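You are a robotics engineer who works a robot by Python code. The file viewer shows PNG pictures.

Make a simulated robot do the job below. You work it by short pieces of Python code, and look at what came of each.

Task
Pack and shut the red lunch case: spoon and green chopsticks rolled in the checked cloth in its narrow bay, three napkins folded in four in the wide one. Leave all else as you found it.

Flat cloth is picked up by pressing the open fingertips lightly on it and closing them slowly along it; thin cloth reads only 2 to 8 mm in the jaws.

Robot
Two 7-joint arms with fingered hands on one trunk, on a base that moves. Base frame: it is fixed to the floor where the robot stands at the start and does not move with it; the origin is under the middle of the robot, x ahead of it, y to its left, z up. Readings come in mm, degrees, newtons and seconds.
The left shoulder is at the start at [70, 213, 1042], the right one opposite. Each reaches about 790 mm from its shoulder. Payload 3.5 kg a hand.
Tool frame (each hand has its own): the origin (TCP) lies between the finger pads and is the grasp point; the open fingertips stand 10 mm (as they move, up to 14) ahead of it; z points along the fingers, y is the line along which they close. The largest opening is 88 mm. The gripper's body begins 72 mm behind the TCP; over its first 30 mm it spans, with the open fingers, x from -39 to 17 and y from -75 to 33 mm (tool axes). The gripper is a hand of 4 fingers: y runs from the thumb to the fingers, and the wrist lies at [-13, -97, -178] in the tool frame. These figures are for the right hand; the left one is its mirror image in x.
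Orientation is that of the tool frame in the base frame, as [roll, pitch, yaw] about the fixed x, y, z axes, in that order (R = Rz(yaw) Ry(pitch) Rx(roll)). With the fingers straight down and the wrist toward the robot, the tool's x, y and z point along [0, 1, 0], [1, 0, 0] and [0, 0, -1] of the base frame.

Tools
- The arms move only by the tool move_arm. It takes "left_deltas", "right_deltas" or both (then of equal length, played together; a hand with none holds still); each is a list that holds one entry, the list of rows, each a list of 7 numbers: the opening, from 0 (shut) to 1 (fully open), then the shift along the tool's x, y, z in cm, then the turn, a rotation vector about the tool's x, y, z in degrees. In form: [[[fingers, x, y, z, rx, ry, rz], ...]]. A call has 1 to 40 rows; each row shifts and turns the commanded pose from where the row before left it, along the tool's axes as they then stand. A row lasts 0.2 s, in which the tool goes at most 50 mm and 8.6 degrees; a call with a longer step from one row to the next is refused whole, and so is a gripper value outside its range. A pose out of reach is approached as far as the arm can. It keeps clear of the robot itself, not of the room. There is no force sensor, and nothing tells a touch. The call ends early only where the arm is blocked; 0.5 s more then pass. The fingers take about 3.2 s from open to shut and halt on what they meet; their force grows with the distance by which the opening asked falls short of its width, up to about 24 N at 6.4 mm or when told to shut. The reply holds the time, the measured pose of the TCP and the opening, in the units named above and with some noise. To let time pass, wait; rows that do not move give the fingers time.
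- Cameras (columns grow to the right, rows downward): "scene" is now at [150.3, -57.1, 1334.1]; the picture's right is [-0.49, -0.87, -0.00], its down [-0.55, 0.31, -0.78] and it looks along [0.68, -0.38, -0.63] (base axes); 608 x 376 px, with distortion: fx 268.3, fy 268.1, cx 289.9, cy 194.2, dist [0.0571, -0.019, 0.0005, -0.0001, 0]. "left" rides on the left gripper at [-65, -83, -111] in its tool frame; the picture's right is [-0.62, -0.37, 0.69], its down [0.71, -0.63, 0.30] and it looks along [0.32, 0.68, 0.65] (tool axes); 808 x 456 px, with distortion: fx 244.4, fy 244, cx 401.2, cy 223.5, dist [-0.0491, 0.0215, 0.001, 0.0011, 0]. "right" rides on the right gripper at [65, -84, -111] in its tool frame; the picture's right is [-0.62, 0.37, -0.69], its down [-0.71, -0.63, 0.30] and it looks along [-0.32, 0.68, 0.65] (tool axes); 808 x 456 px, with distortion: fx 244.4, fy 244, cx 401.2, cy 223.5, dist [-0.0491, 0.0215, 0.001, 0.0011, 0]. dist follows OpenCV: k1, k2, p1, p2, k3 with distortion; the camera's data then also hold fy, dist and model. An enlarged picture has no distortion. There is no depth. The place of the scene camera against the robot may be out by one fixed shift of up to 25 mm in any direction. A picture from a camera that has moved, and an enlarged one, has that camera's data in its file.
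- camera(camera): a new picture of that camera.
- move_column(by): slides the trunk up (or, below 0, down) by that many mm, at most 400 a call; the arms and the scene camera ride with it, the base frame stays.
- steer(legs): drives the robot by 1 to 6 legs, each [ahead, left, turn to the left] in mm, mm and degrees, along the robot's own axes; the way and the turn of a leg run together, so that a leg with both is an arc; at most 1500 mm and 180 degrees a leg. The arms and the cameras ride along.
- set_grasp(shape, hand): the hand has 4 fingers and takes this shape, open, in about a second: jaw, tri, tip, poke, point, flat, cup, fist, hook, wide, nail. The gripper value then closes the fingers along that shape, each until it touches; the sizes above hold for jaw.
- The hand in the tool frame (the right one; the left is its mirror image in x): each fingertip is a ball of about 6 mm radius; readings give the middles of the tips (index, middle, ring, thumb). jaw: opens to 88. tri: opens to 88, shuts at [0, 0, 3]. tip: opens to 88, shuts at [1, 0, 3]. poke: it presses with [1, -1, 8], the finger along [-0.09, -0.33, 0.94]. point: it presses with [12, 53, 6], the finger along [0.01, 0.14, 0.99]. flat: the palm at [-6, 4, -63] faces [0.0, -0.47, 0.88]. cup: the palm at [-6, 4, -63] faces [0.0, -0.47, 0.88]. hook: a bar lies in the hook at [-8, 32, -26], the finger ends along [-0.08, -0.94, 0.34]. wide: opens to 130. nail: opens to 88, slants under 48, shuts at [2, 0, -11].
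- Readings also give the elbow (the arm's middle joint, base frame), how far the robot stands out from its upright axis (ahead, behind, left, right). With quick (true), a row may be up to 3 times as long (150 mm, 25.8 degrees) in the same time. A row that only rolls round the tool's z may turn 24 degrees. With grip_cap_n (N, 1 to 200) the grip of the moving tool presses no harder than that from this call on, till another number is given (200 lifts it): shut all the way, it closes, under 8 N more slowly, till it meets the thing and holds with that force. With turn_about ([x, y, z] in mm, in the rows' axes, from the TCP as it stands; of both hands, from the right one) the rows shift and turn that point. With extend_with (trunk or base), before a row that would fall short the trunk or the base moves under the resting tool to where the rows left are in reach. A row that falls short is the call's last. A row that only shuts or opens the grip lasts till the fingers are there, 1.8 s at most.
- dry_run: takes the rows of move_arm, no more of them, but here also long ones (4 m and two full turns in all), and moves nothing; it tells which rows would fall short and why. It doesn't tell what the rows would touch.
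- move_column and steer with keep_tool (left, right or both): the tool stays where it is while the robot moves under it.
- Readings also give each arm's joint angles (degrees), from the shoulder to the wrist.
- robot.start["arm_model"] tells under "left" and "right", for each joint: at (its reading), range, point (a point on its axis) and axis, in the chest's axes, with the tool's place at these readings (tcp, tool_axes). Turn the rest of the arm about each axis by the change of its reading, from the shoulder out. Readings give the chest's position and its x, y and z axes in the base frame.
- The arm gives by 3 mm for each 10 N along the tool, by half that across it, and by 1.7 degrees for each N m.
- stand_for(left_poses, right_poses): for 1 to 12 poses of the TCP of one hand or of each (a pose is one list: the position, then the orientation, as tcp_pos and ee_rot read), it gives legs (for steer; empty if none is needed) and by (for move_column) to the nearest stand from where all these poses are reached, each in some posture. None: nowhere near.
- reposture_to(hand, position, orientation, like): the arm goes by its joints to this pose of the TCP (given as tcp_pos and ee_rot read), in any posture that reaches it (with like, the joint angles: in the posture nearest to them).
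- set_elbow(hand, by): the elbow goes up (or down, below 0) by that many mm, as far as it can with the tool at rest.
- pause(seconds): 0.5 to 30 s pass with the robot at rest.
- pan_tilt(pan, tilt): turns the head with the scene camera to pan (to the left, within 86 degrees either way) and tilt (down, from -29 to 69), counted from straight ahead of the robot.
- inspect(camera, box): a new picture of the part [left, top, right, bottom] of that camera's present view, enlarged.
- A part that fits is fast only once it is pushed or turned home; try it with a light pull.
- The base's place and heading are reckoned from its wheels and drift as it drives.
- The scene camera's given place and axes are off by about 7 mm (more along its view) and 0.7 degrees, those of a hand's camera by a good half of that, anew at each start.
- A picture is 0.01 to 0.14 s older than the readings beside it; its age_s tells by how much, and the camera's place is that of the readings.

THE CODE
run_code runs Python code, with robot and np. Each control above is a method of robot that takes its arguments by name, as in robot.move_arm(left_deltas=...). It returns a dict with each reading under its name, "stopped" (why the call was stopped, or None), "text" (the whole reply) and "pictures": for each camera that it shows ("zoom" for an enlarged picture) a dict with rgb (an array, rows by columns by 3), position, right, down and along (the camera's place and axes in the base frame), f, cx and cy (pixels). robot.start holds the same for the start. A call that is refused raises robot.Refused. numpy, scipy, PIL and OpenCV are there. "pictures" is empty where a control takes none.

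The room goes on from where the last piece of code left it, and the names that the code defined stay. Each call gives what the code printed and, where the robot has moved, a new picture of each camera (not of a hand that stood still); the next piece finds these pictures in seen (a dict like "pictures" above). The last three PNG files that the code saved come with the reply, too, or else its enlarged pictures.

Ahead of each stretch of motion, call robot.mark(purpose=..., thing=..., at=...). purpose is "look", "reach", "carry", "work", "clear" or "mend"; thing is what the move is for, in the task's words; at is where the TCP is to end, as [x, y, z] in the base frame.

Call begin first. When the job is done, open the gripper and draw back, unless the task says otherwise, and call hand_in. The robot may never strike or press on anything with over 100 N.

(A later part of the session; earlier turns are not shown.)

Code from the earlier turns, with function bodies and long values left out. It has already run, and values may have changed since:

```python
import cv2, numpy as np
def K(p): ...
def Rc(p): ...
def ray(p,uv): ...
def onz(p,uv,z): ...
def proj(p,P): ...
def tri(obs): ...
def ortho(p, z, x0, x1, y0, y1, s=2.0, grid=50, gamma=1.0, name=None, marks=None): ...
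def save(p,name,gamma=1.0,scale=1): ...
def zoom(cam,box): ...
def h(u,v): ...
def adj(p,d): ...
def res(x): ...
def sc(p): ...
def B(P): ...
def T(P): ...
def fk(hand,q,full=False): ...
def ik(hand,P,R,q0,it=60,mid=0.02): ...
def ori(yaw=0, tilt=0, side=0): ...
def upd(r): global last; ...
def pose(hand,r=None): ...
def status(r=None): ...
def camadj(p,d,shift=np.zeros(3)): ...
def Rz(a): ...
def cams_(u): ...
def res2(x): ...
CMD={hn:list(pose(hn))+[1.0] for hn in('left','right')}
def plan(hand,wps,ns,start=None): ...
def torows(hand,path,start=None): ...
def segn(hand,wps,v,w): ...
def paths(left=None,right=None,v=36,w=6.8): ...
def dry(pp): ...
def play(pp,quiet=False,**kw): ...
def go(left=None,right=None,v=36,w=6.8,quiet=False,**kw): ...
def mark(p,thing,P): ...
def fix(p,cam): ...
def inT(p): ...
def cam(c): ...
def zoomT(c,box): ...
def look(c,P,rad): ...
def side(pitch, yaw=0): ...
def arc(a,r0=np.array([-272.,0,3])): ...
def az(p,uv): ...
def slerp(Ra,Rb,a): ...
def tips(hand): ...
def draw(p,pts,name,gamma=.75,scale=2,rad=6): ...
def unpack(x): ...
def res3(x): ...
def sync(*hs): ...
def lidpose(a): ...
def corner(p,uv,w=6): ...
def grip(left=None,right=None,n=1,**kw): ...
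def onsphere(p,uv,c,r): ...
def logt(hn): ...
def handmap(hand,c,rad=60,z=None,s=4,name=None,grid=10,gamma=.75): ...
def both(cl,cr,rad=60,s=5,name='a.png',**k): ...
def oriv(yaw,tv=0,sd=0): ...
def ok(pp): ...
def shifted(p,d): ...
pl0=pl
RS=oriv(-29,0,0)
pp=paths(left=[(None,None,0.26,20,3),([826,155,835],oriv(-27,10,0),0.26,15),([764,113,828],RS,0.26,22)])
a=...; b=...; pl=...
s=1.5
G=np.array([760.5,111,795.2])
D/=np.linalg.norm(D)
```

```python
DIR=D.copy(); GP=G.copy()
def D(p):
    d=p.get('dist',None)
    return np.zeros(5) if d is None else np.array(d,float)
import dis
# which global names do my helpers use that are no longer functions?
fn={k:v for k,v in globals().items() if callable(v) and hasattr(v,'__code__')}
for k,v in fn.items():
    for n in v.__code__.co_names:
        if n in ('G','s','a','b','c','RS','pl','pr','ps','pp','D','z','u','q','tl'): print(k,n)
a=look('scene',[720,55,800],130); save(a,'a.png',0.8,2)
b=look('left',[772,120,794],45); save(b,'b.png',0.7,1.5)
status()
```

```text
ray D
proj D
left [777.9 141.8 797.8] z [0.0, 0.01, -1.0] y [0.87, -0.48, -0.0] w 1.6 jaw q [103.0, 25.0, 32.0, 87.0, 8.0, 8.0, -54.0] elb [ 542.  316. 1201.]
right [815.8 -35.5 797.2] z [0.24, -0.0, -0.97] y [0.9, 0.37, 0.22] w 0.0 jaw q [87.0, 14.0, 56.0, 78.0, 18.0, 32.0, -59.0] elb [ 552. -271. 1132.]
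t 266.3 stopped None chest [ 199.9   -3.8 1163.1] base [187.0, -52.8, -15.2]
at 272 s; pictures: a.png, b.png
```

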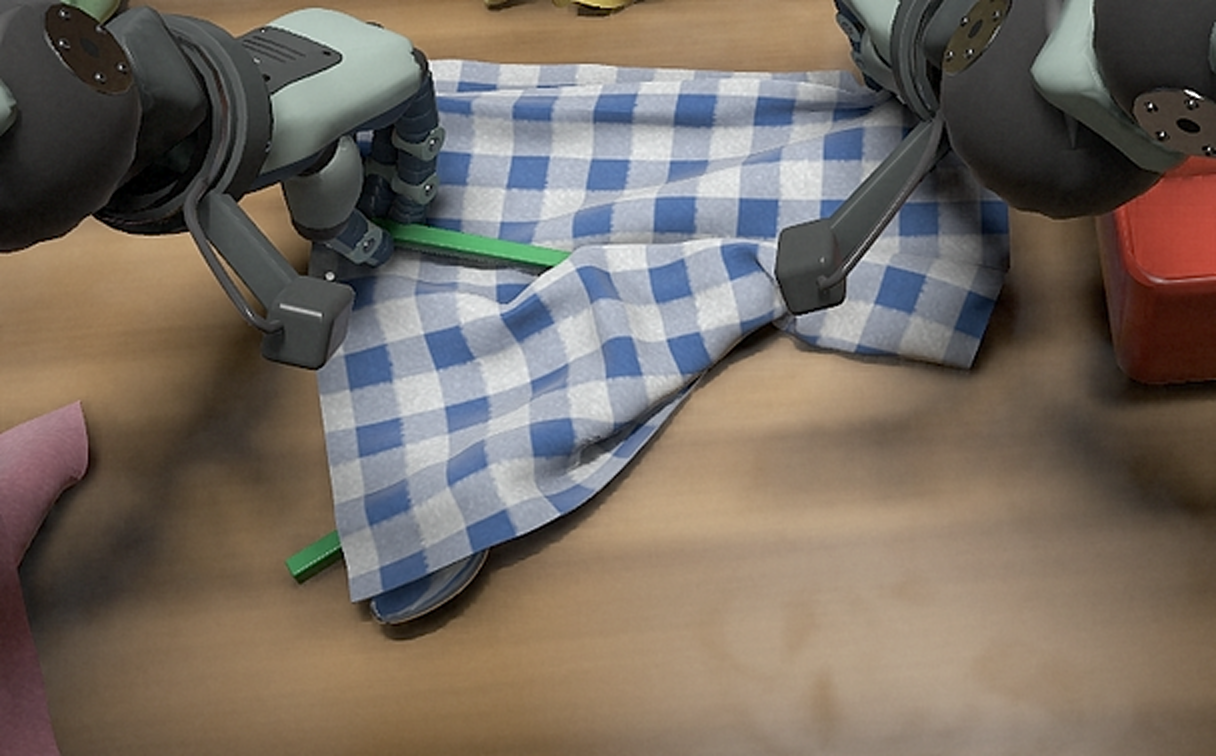

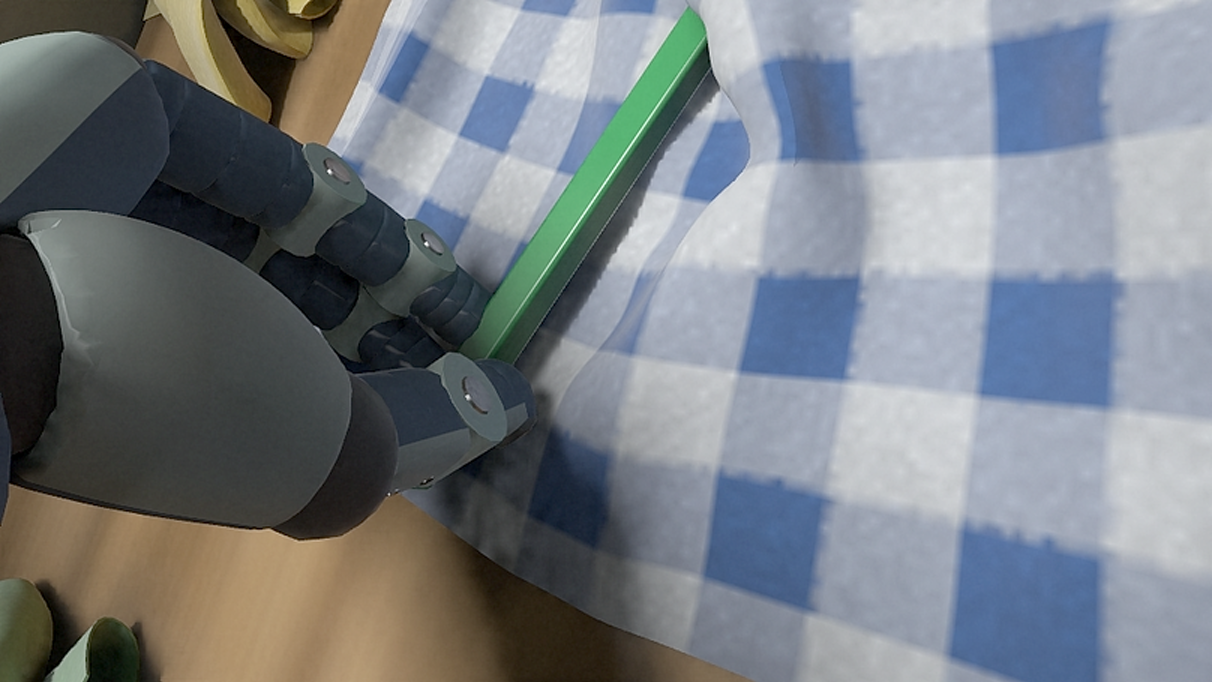

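```python
sc=1.5
P1=tri([(a,h(560,256)),(b,(690/sc,25/sc))]); print(P1)
for z in (793,796,799): print(z,onz(b,(690/sc,25/sc),z),onz(b,(480/sc,345/sc),z),onz(a,h(395,231),z))
print('stick2',onz(a,h(295,568),787),onz(a,h(337,543),787),'bowl tip',onz(a,h(378,615),793))
```

```text
(array([755.3,  79.1, 797.2]), [1.2, 1.2])
793 [759.7  77.1 793. ] [778.3 137.9 793. ] [772.8 138.3 793. ]
796 [757.6  78.4 796. ] [775.6 137.6 796. ] [770.8 137.5 796. ]
799 [755.5  79.7 799. ] [773.  137.2 799. ] [768.8 136.7 799. ]
stick2 [651.3 162.  787. ] [658.6 149.4 787. ] bowl tip [630.2 132.6 793. ]
at 272 s; pictures: none, as the robot has not moved
```

```python
mark('mend','green chopstick',[766,112,796])
RS=oriv(-17,0,0)
pp=paths(left=[(None,None,0.22,10,2),([766.3,112,796],RS,0.22,8)])
if ok(pp):
    play(pp)
    b=look('left',[762,100,794],40); save(b,'b.png',0.7,1.5)
```

```text
left at [765.9 111.6 796. ] err [-0.4 -0.4  0. ] 0.4 deg w 20.7
at 275 s; pictures: scene, left, b.png
```

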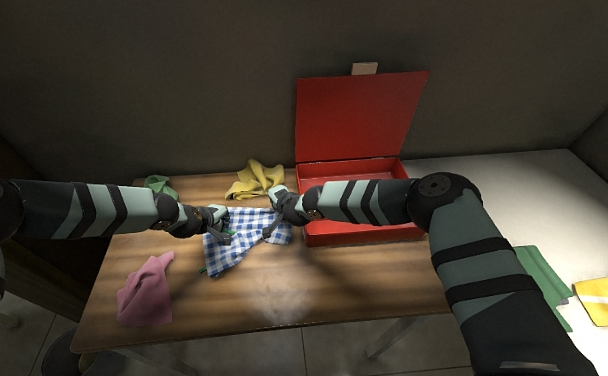

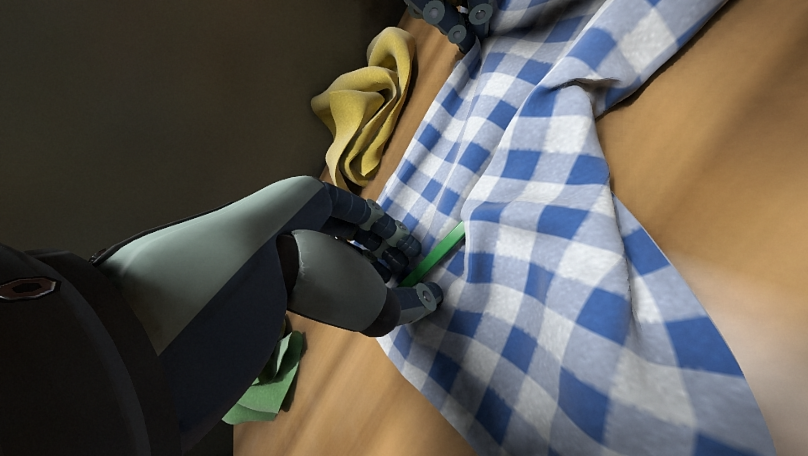

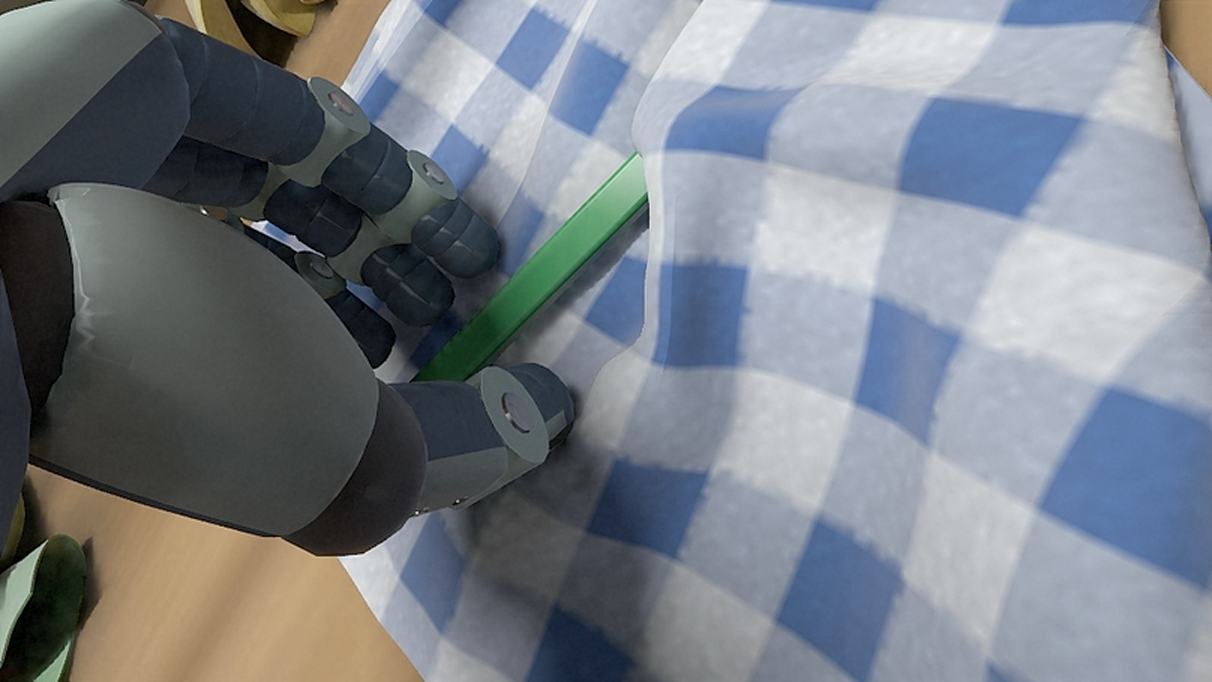

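```python
grip(left=0,grip_cap_n=22)
mark('mend','green chopstick',[768,160,803])
pp=paths(left=[([765,118,801],oriv(-8,0,0),0,8)],right=[([757,-46,803],oriv(22,6,0),0,12)])
if ok(pp):
    play(pp,grip_cap_n=20)
    a=look('scene',[720,55,800],130); save(a,'a.png',0.8,2)
    go(left=[([768,158,803],oriv(-6,0,0),0,5)])
    a2=look('scene',[720,55,800],130); save(a2,'a2.png',0.8,2)
    save(cam('left'),'l.png',0.8,1.5); status()
```

```text
left at [766.1 111.9 796.1] err [-0.2 -0.1  0.1] 0.3 deg w 10.1
left at [764.8 117.4 800.4] err [-0.2 -0.6 -0.6] 0.1 deg w 0.0
right at [757.2 -45.4 802. ] err [ 0.2  0.6 -1. ] 0.3 deg w 0.0
left at [768.6 157.8 802.8] err [ 0.6 -0.2 -0.2] 0.3 deg w 0.0
left [768.6 157.8 802.8] z [-0.01, -0.0, -1.0] y [0.99, -0.1, -0.01] w 0.0 jaw q [104.0, 26.0, 38.0, 94.0, 25.0, 23.0, -31.0] elb [ 541.  314. 1205.]
right [757.  -45.9 802.2] z [0.11, 0.0, -0.99] y [0.92, 0.37, 0.1] w 0.0 jaw q [90.0, 20.0, 59.0, 91.0, 28.0, 32.0, -52.0] elb [ 547. -299. 1148.]
t 281.1 stopped None chest [ 199.9   -3.6 1162.2] base [187.0, -52.8, -15.2]
at 281 s; pictures: scene, right, left, a.png, a2.png, l.png
```

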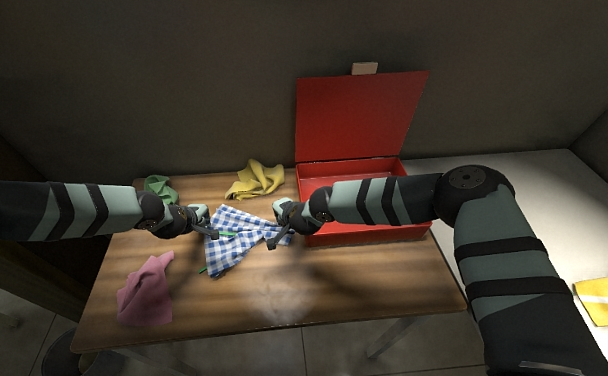

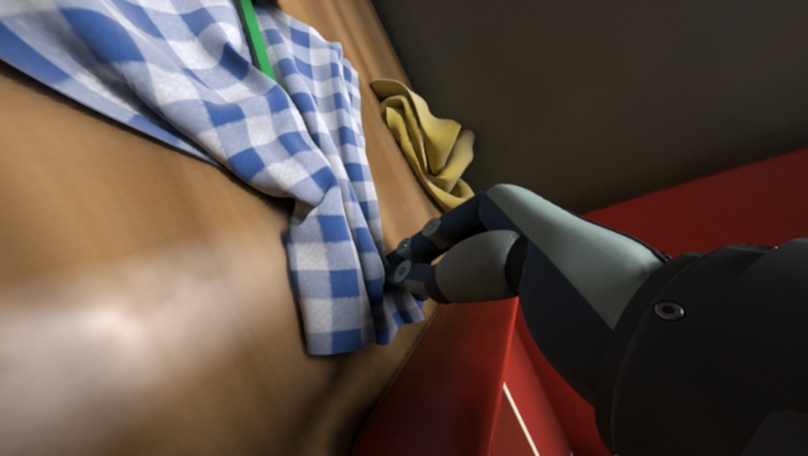

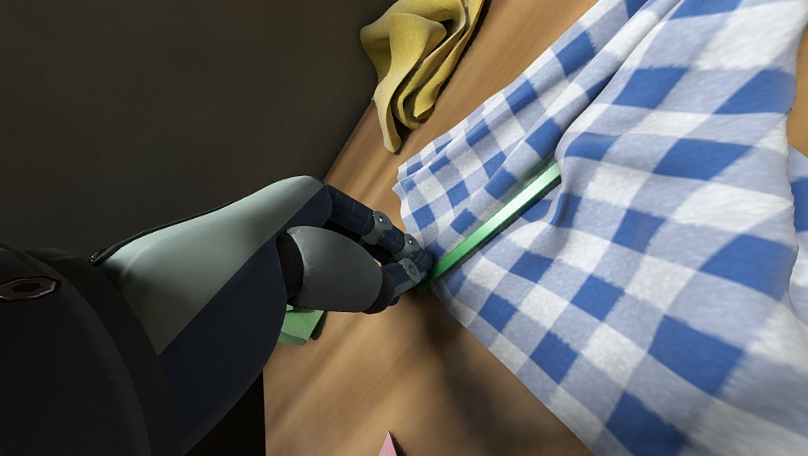

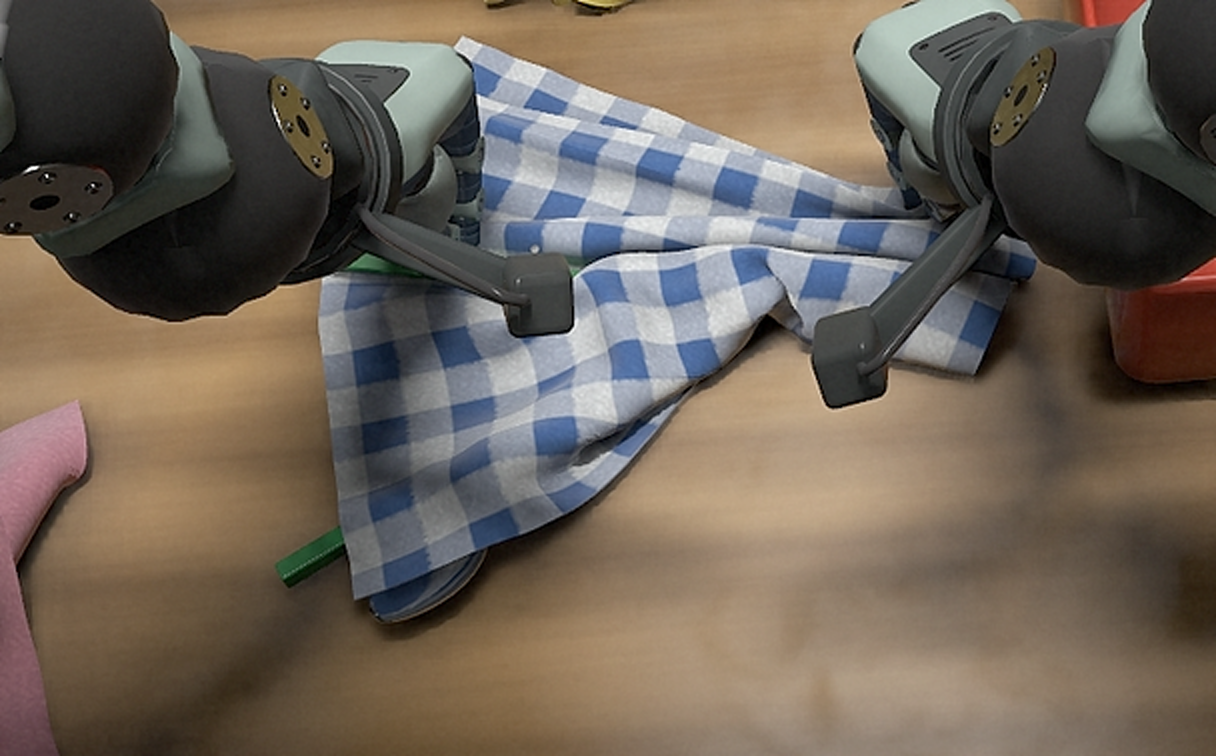

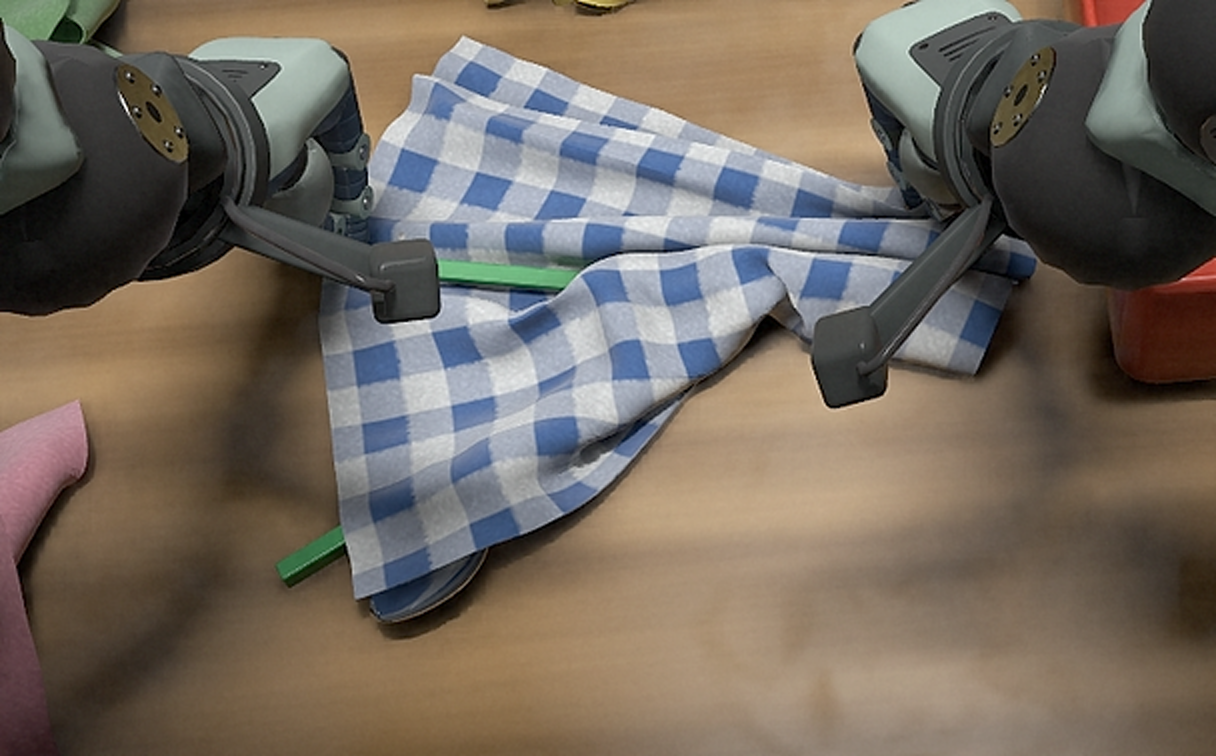

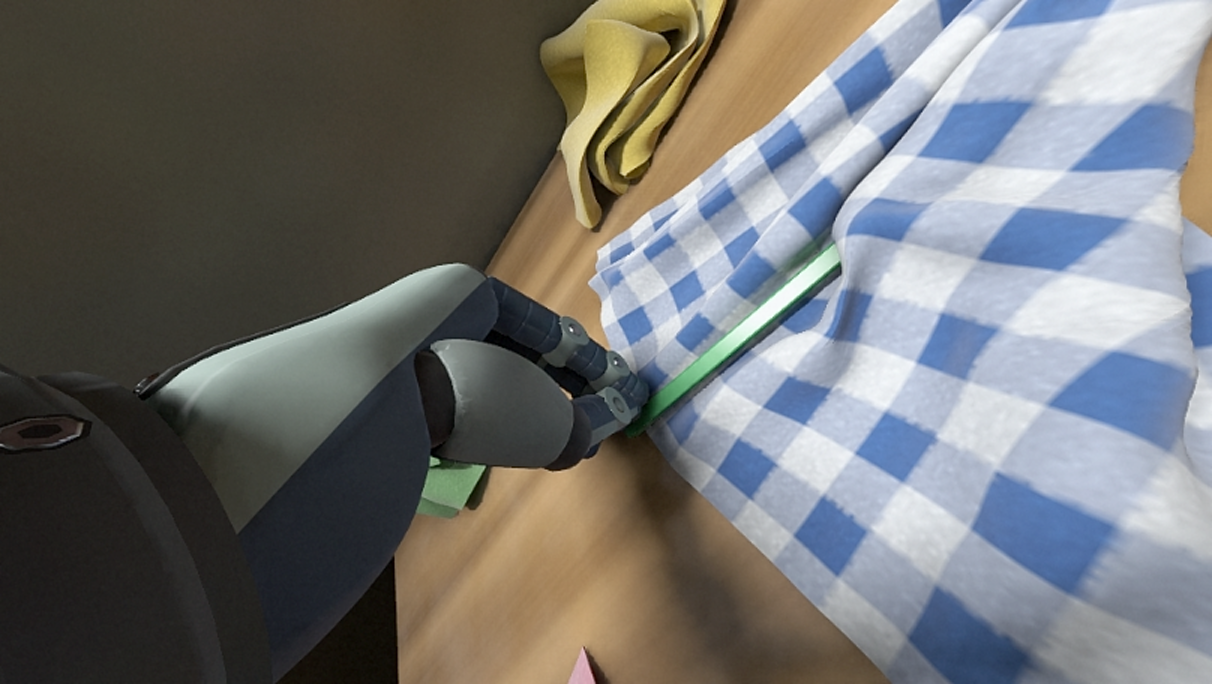

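```python
b=look('left',[757,130,790],55); save(b,'b.png',0.7,1.5)
pr=cam('right'); c=look('right',[757,115,790],55); save(c,'c.png',0.7,1.5)
pl=cam('left')
print(tri([(a2,h(570,277)),(pl,(556,170))]))
for z in (789,792,795): print(z,onz(pl,(556,170),z),onz(pl,(422,284),z),onz(a2,h(445,270),z),onz(a2,h(570,277),z))
```

```text
(array([744.9,  74.7, 798.4]), [1.1, 1.1])
789 [751.2  71.7 789. ] [769.6 166.4 789. ] [756.7 120.4 789. ] [749.4  76.4 789. ]
792 [749.6  72.5 792. ] [767.5 164.9 792. ] [754.8 119.6 792. ] [747.6  75.9 792. ]
795 [748.   73.4 795. ] [765.5 163.4 795. ] [753.  118.9 795. ] [745.7  75.4 795. ]
at 281 s; pictures: b.png, c.png
```

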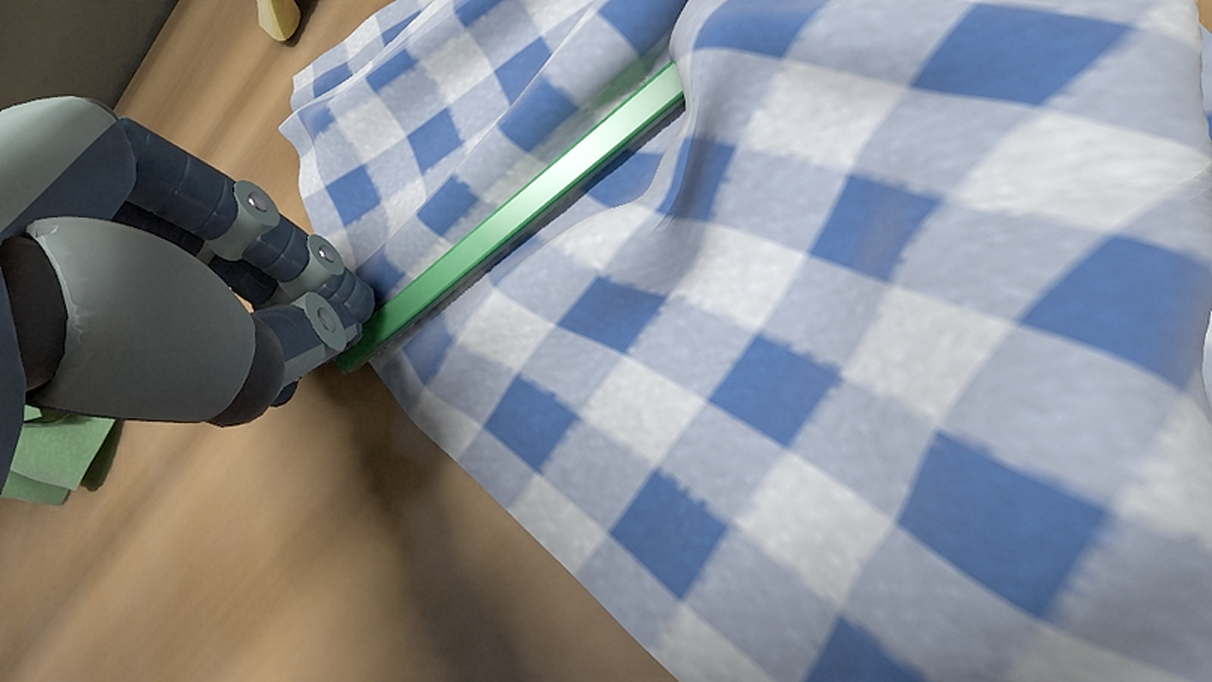

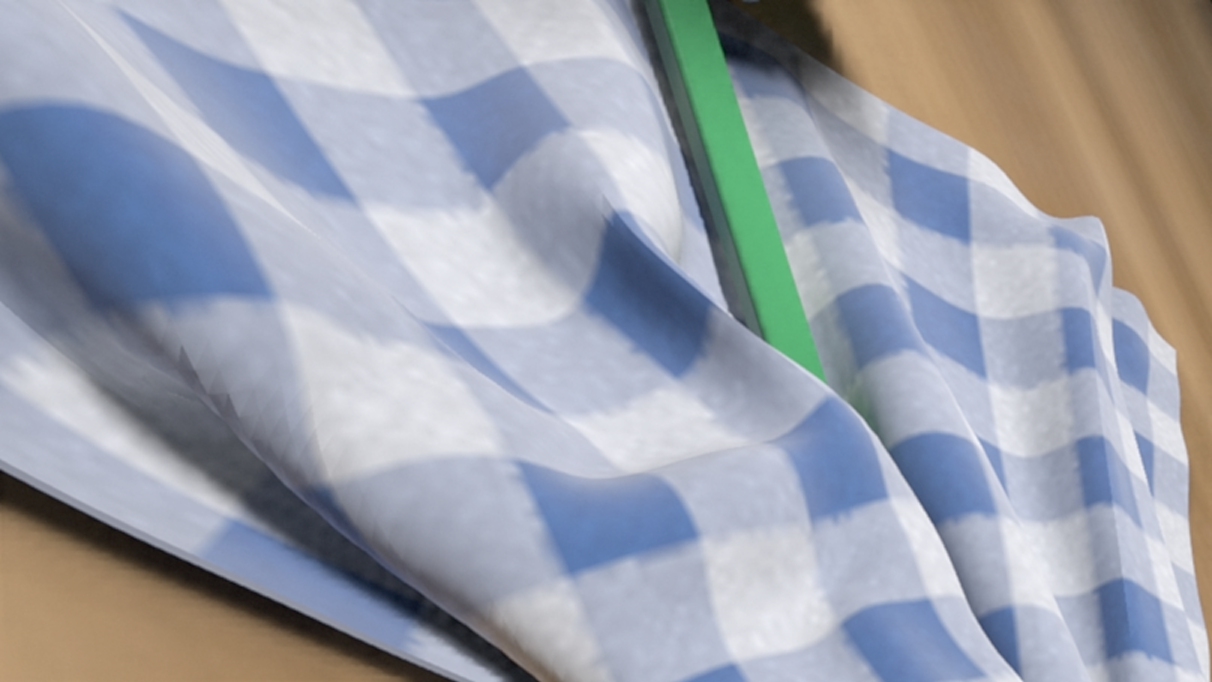

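```python
mark('mend','green chopstick',[765,152,780])
RS=oriv(-11,0,0)
go(left=[([766,154,822],RS,0,20)])
upd(robot.set_grasp(shape='nail',hand='left')); CMD['left'][2]=1
go(left=[([765,152,815],RS,0.2,20,6),([765,152,800],RS,0.2,10)])
b=look('left',[762,140,790],40); save(b,'b.png',0.7,1.5); print(tips('left'))
```

```text
left at [765.7 154.2 821.9] err [-0.3  0.2 -0.1] 0.2 deg w 0.0
left at [765.6 151.9 799.7] err [ 0.6 -0.1 -0.3] 0.2 deg w 20.3
[[780.  146.9 809.9]
 [764.7 159.5 838.1]
 [763.8 173.4 845.9]
 [748.1 153.1 810.5]]
at 286 s; pictures: scene, left, b.png
```

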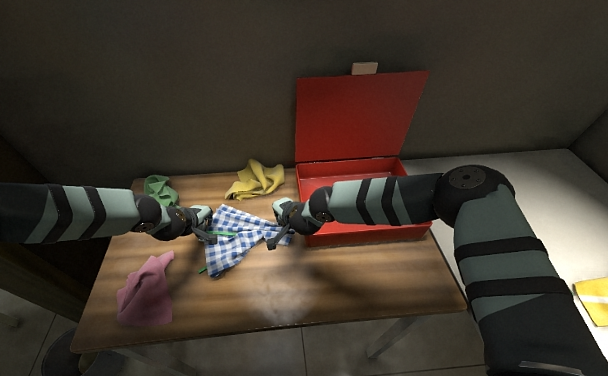

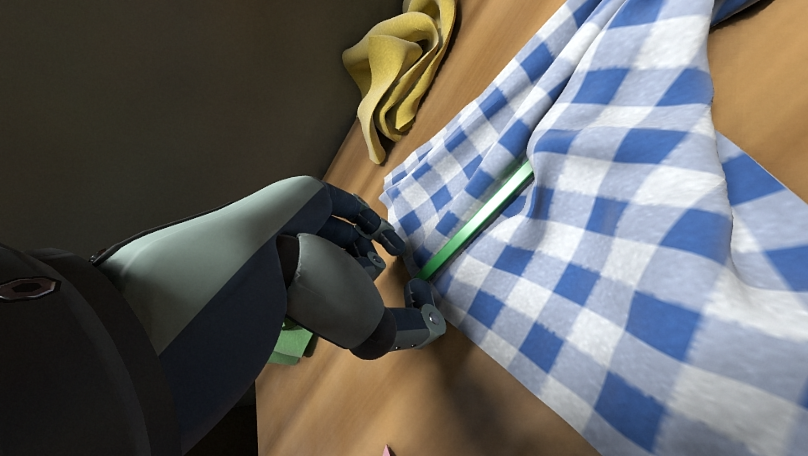

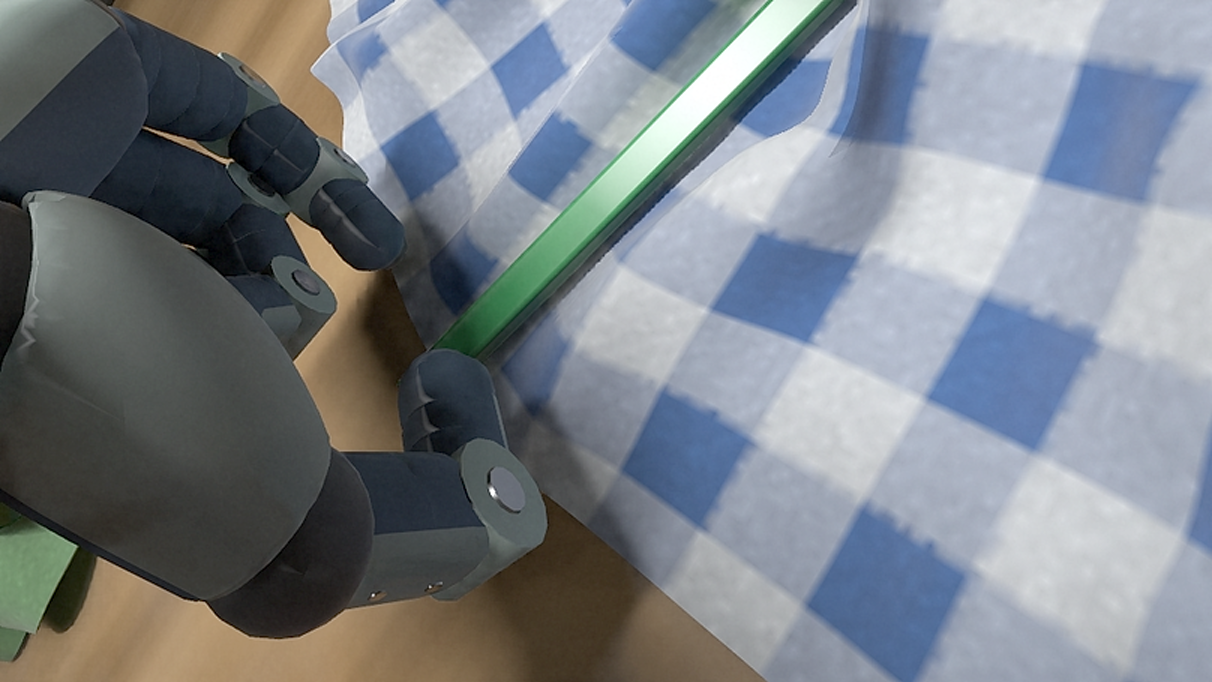

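```python
print(onz(b,(480/sc,320/sc),792),onz(b,(790/sc,20/sc),792))
go(left=[([765.5,152,786],RS,0.2,8),([765.5,152,780.3],RS,0.2,4)])
grip(left=0,grip_cap_n=9)
mark('mend','green chopstick',[783,250,790])
go(left=[([767,160,783],RS,0,4),([772.5,190,785],RS,0,6)])
a=look('scene',[730,90,800],140); save(a,'a.png',0.8,2)
save(cam('left'),'l.png',0.8,1.5)
```

```text
[765.4 149.2 792. ] [750.2  83.  792. ]
left at [765.9 151.3 779.9] err [ 0.4 -0.7 -0.4] 0.2 deg w 17.2
left at [765.8 151.5 780.1] err [ 0.3 -0.5 -0.2] 0.2 deg w 6.6
left at [773.5 189.8 785.5] err [ 1.  -0.2  0.5] 0.2 deg w 2.0
at 290 s; pictures: scene, left, a.png, l.png
```

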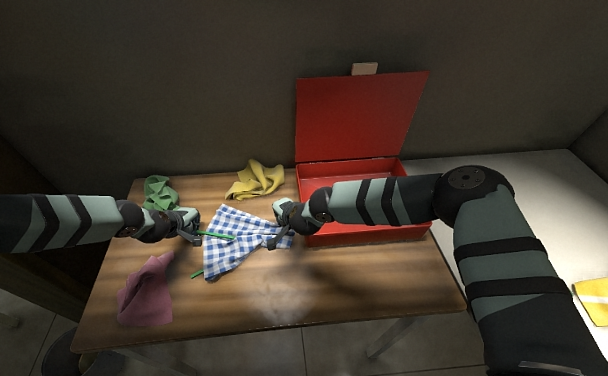

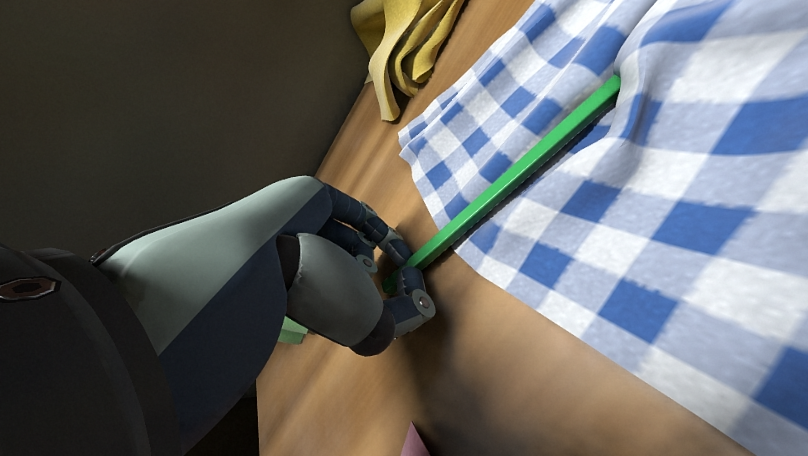

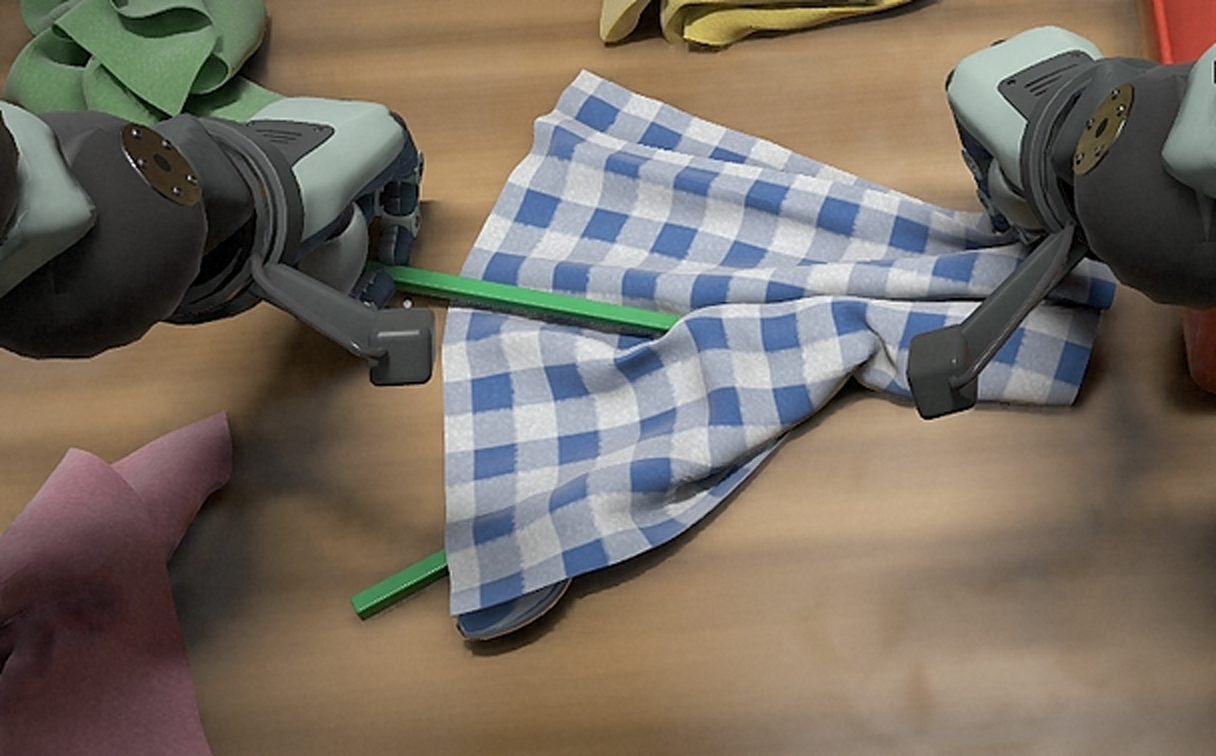

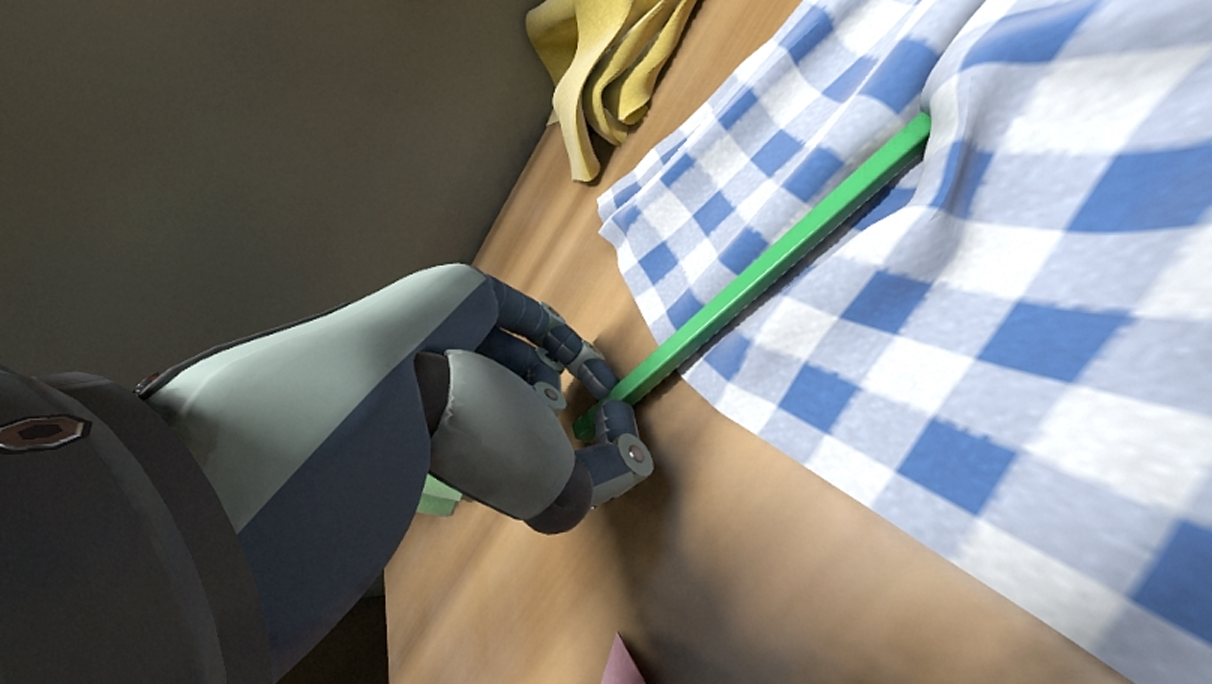

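```python
mark('mend','green chopstick',[775,350,780])
pp=paths(left=[([781,240,785],RS,0,10),([777,290,783],oriv(-4,0,0),0,16),([774,350,779.5],oriv(0,0,0),0,16)])
if ok(pp):
    play(pp)
    a=look('scene',[730,150,800],200); save(a,'a.png',0.8,2)
    save(cam('left'),'l.png',0.8,1.5)
```

```text
left at [773.8 349.7 780.3] err [-0.2 -0.3  0.8] 0.4 deg w 1.6
at 294 s; pictures: scene, left, a.png, l.png
```

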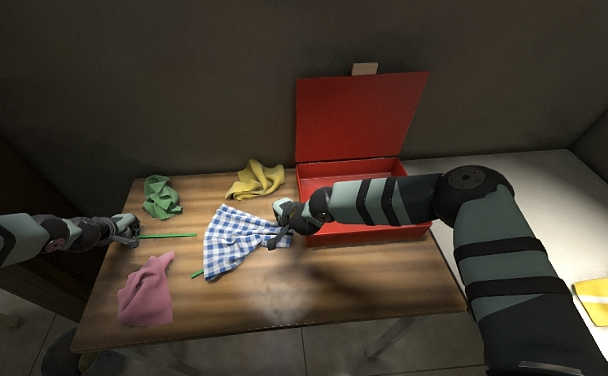

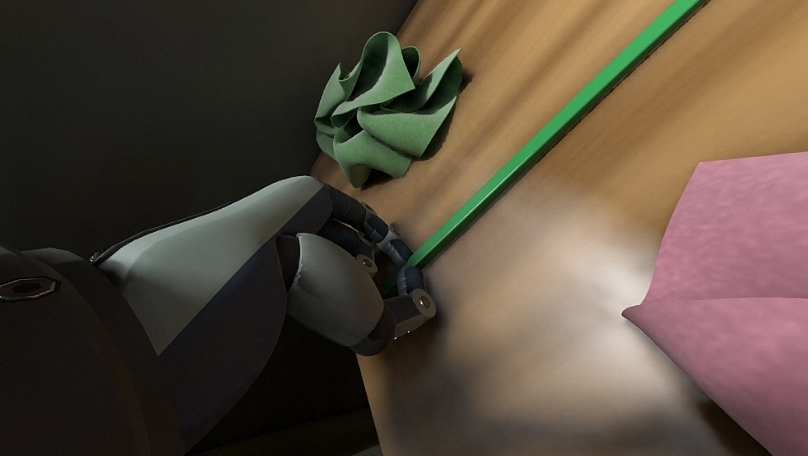

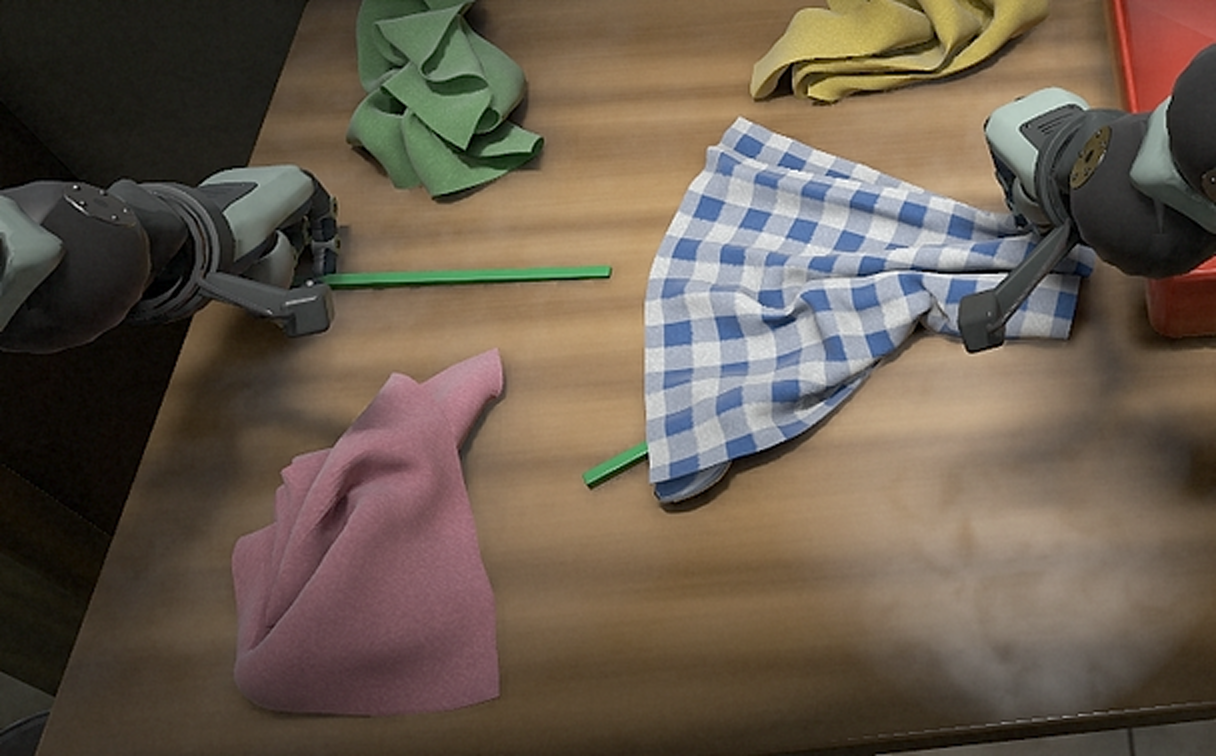

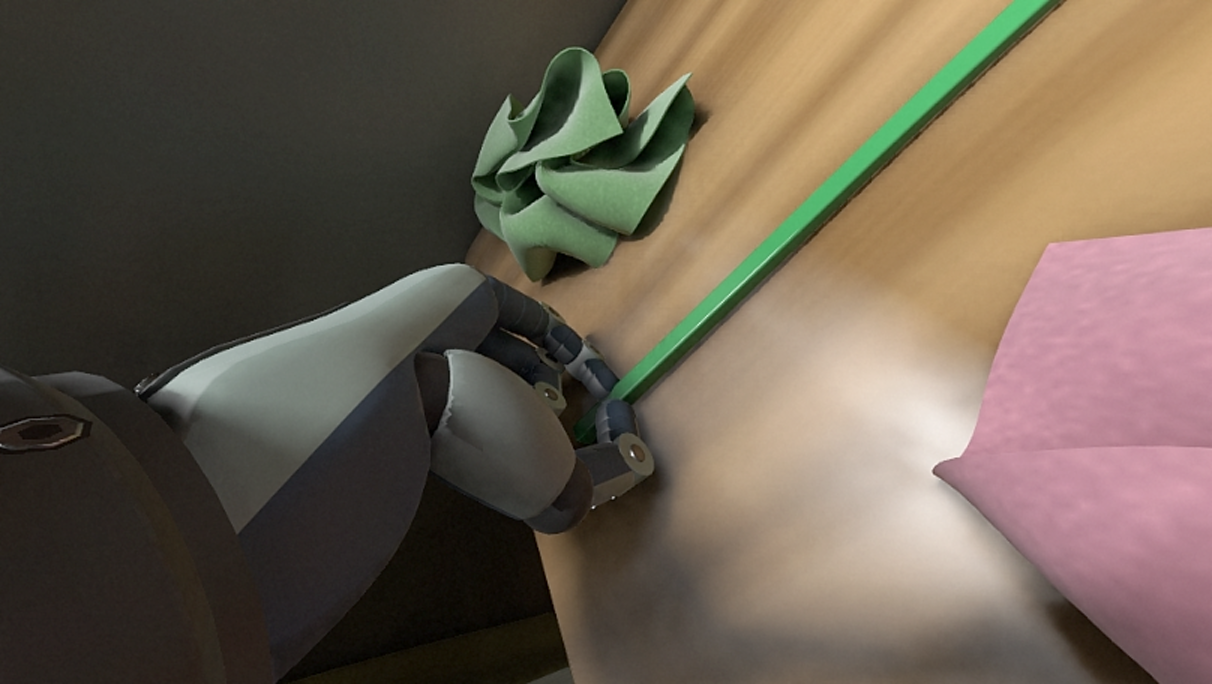

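```python
for nm,q in dict(corner=(740,118),pleat=(711,148),side=(650,285),edgeR=(1000,212),s2end=(588,480),s2in=(646,450),bowl=(660,497),s1R=(610,272),yel1=(755,97),yel2=(830,103),yel3=(1000,60)).items(): print(nm,onz(a,h(*q),786))
mark('clear','green chopstick',[774,350,830])
go(left=[(None,None,0.2,10,2),([776,345,832],oriv(0,0,0),0.2,18)])
upd(robot.set_grasp(shape='jaw',hand='left')); CMD['left'][2]=1
mark('mend','checked cloth',[822,128,791])
pp=paths(left=[([822,135,830],oriv(-20,6,0),0.36,32)])
if ok(pp):
    play(pp)
    handmap('left',[815,115],60,785,6,'m.png')
    a=look('scene',[740,70,800],150); save(a,'a.png',0.8,2)
```

```text
corner [864.1 120.3 786. ]
pleat [842.9 136.3 786. ]
side [750.7 163.5 786. ]
edgeR [779.6 -33.9 786. ]
s2end [639.5 183.5 786. ]
s2in [652.7 156.  786. ]
bowl [627.  146.5 786. ]
s1R [761.4 186.7 786. ]
yel1 [879.8 111.9 786. ]
yel2 [870.4  65.5 786. ]
yel3 [894.5 -41.5 786. ]
left at [775.9 344.7 832.4] err [-0.1 -0.3  0.4] 0.4 deg w 17.6
left at [822.4 134.2 829.1] err [ 0.4 -0.8 -0.9] 0.4 deg w 31.2
at 300 s; pictures: scene, left, m.png, a.png
```

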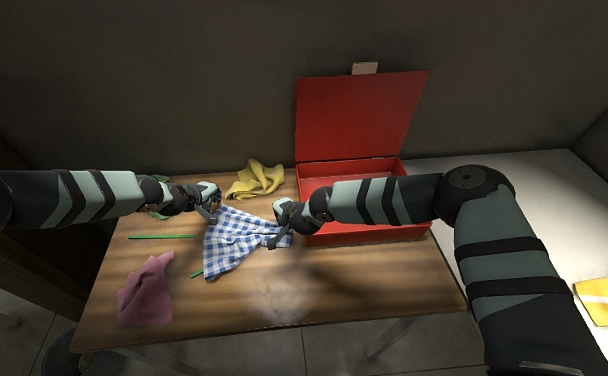

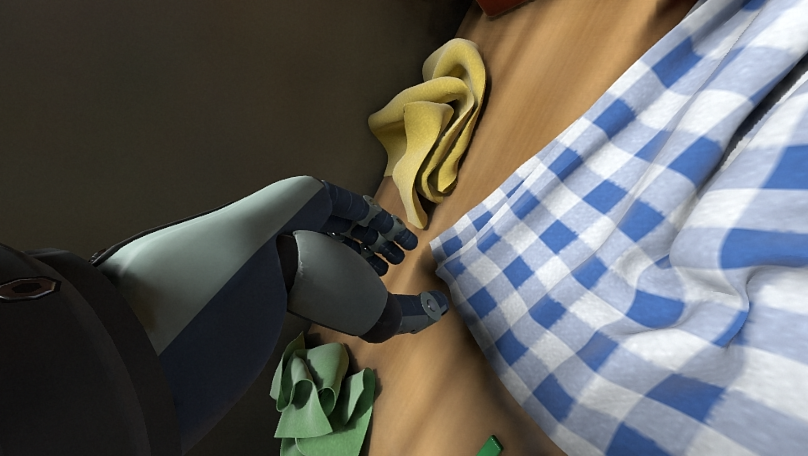

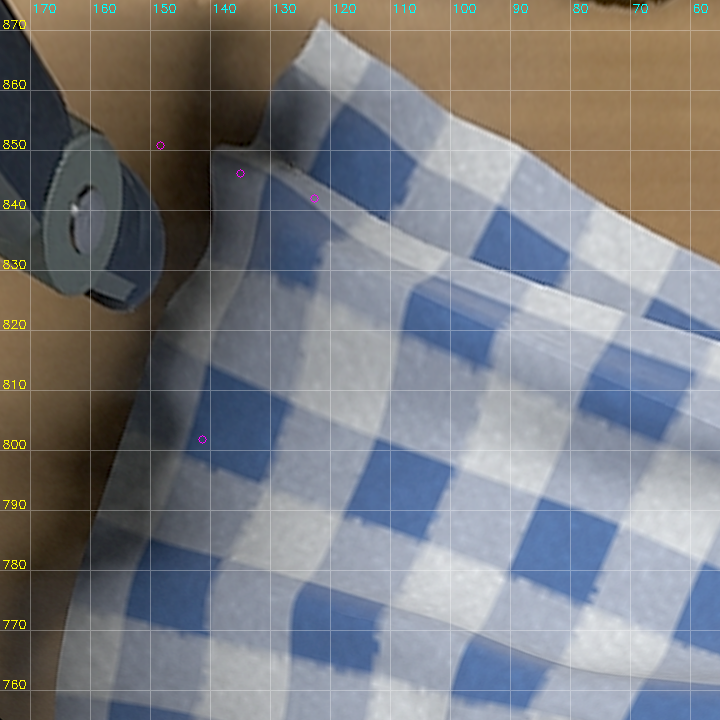

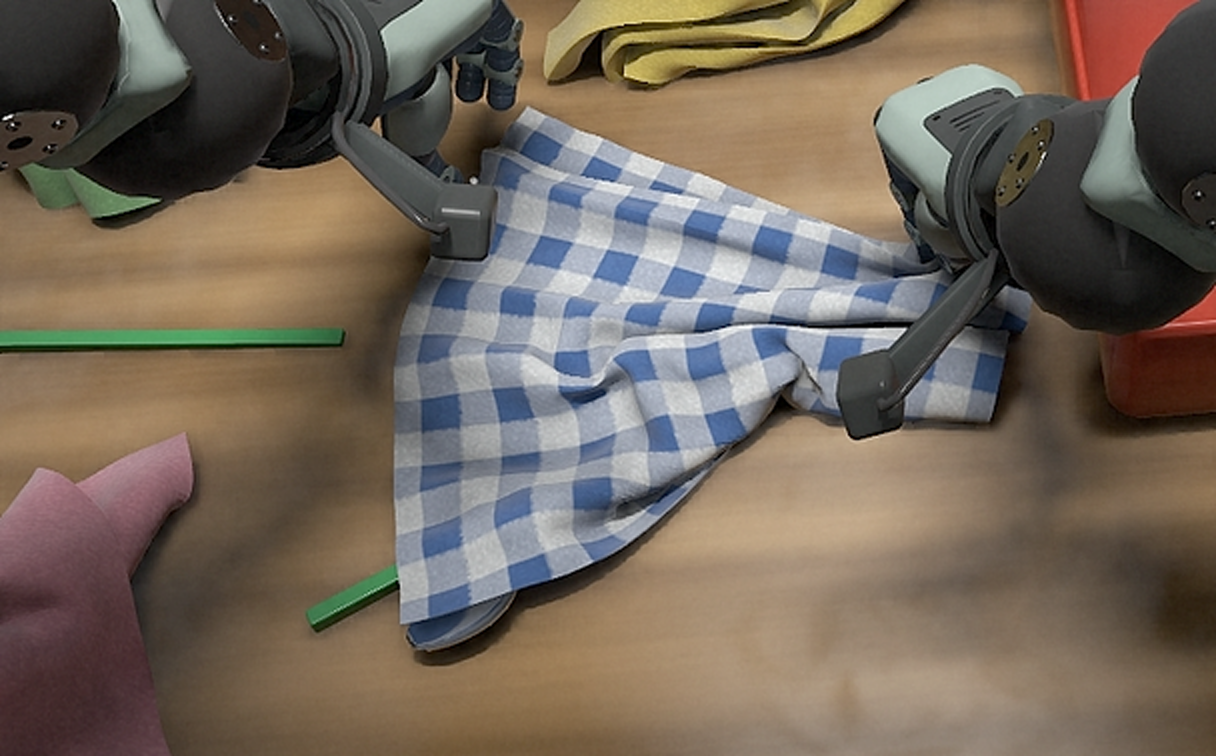

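```python
RS=oriv(-30,0,0); P=np.array([841,118.5,790.0])
pp=paths(left=[(P+[0,0,10],RS,0.33,16),(P,RS,0.33,5),(P,RS,0,5,7),(P,RS,0,5,1)])
if ok(pp):
    play(pp,grip_cap_n=10)
    go(left=[(P+[0,3,18],RS,0,8)])
    b=look('left',P+[0,0,10],40); save(b,'b.png',0.7,1.5)
```

```text
left at [841.5 118.3 790.9] err [ 0.5 -0.2  0.9] 0.2 deg w 7.0
left at [840.9 121.2 807.1] err [-0.1 -0.3 -0.9] 0.3 deg w 0.0
at 305 s; pictures: scene, left, b.png
```

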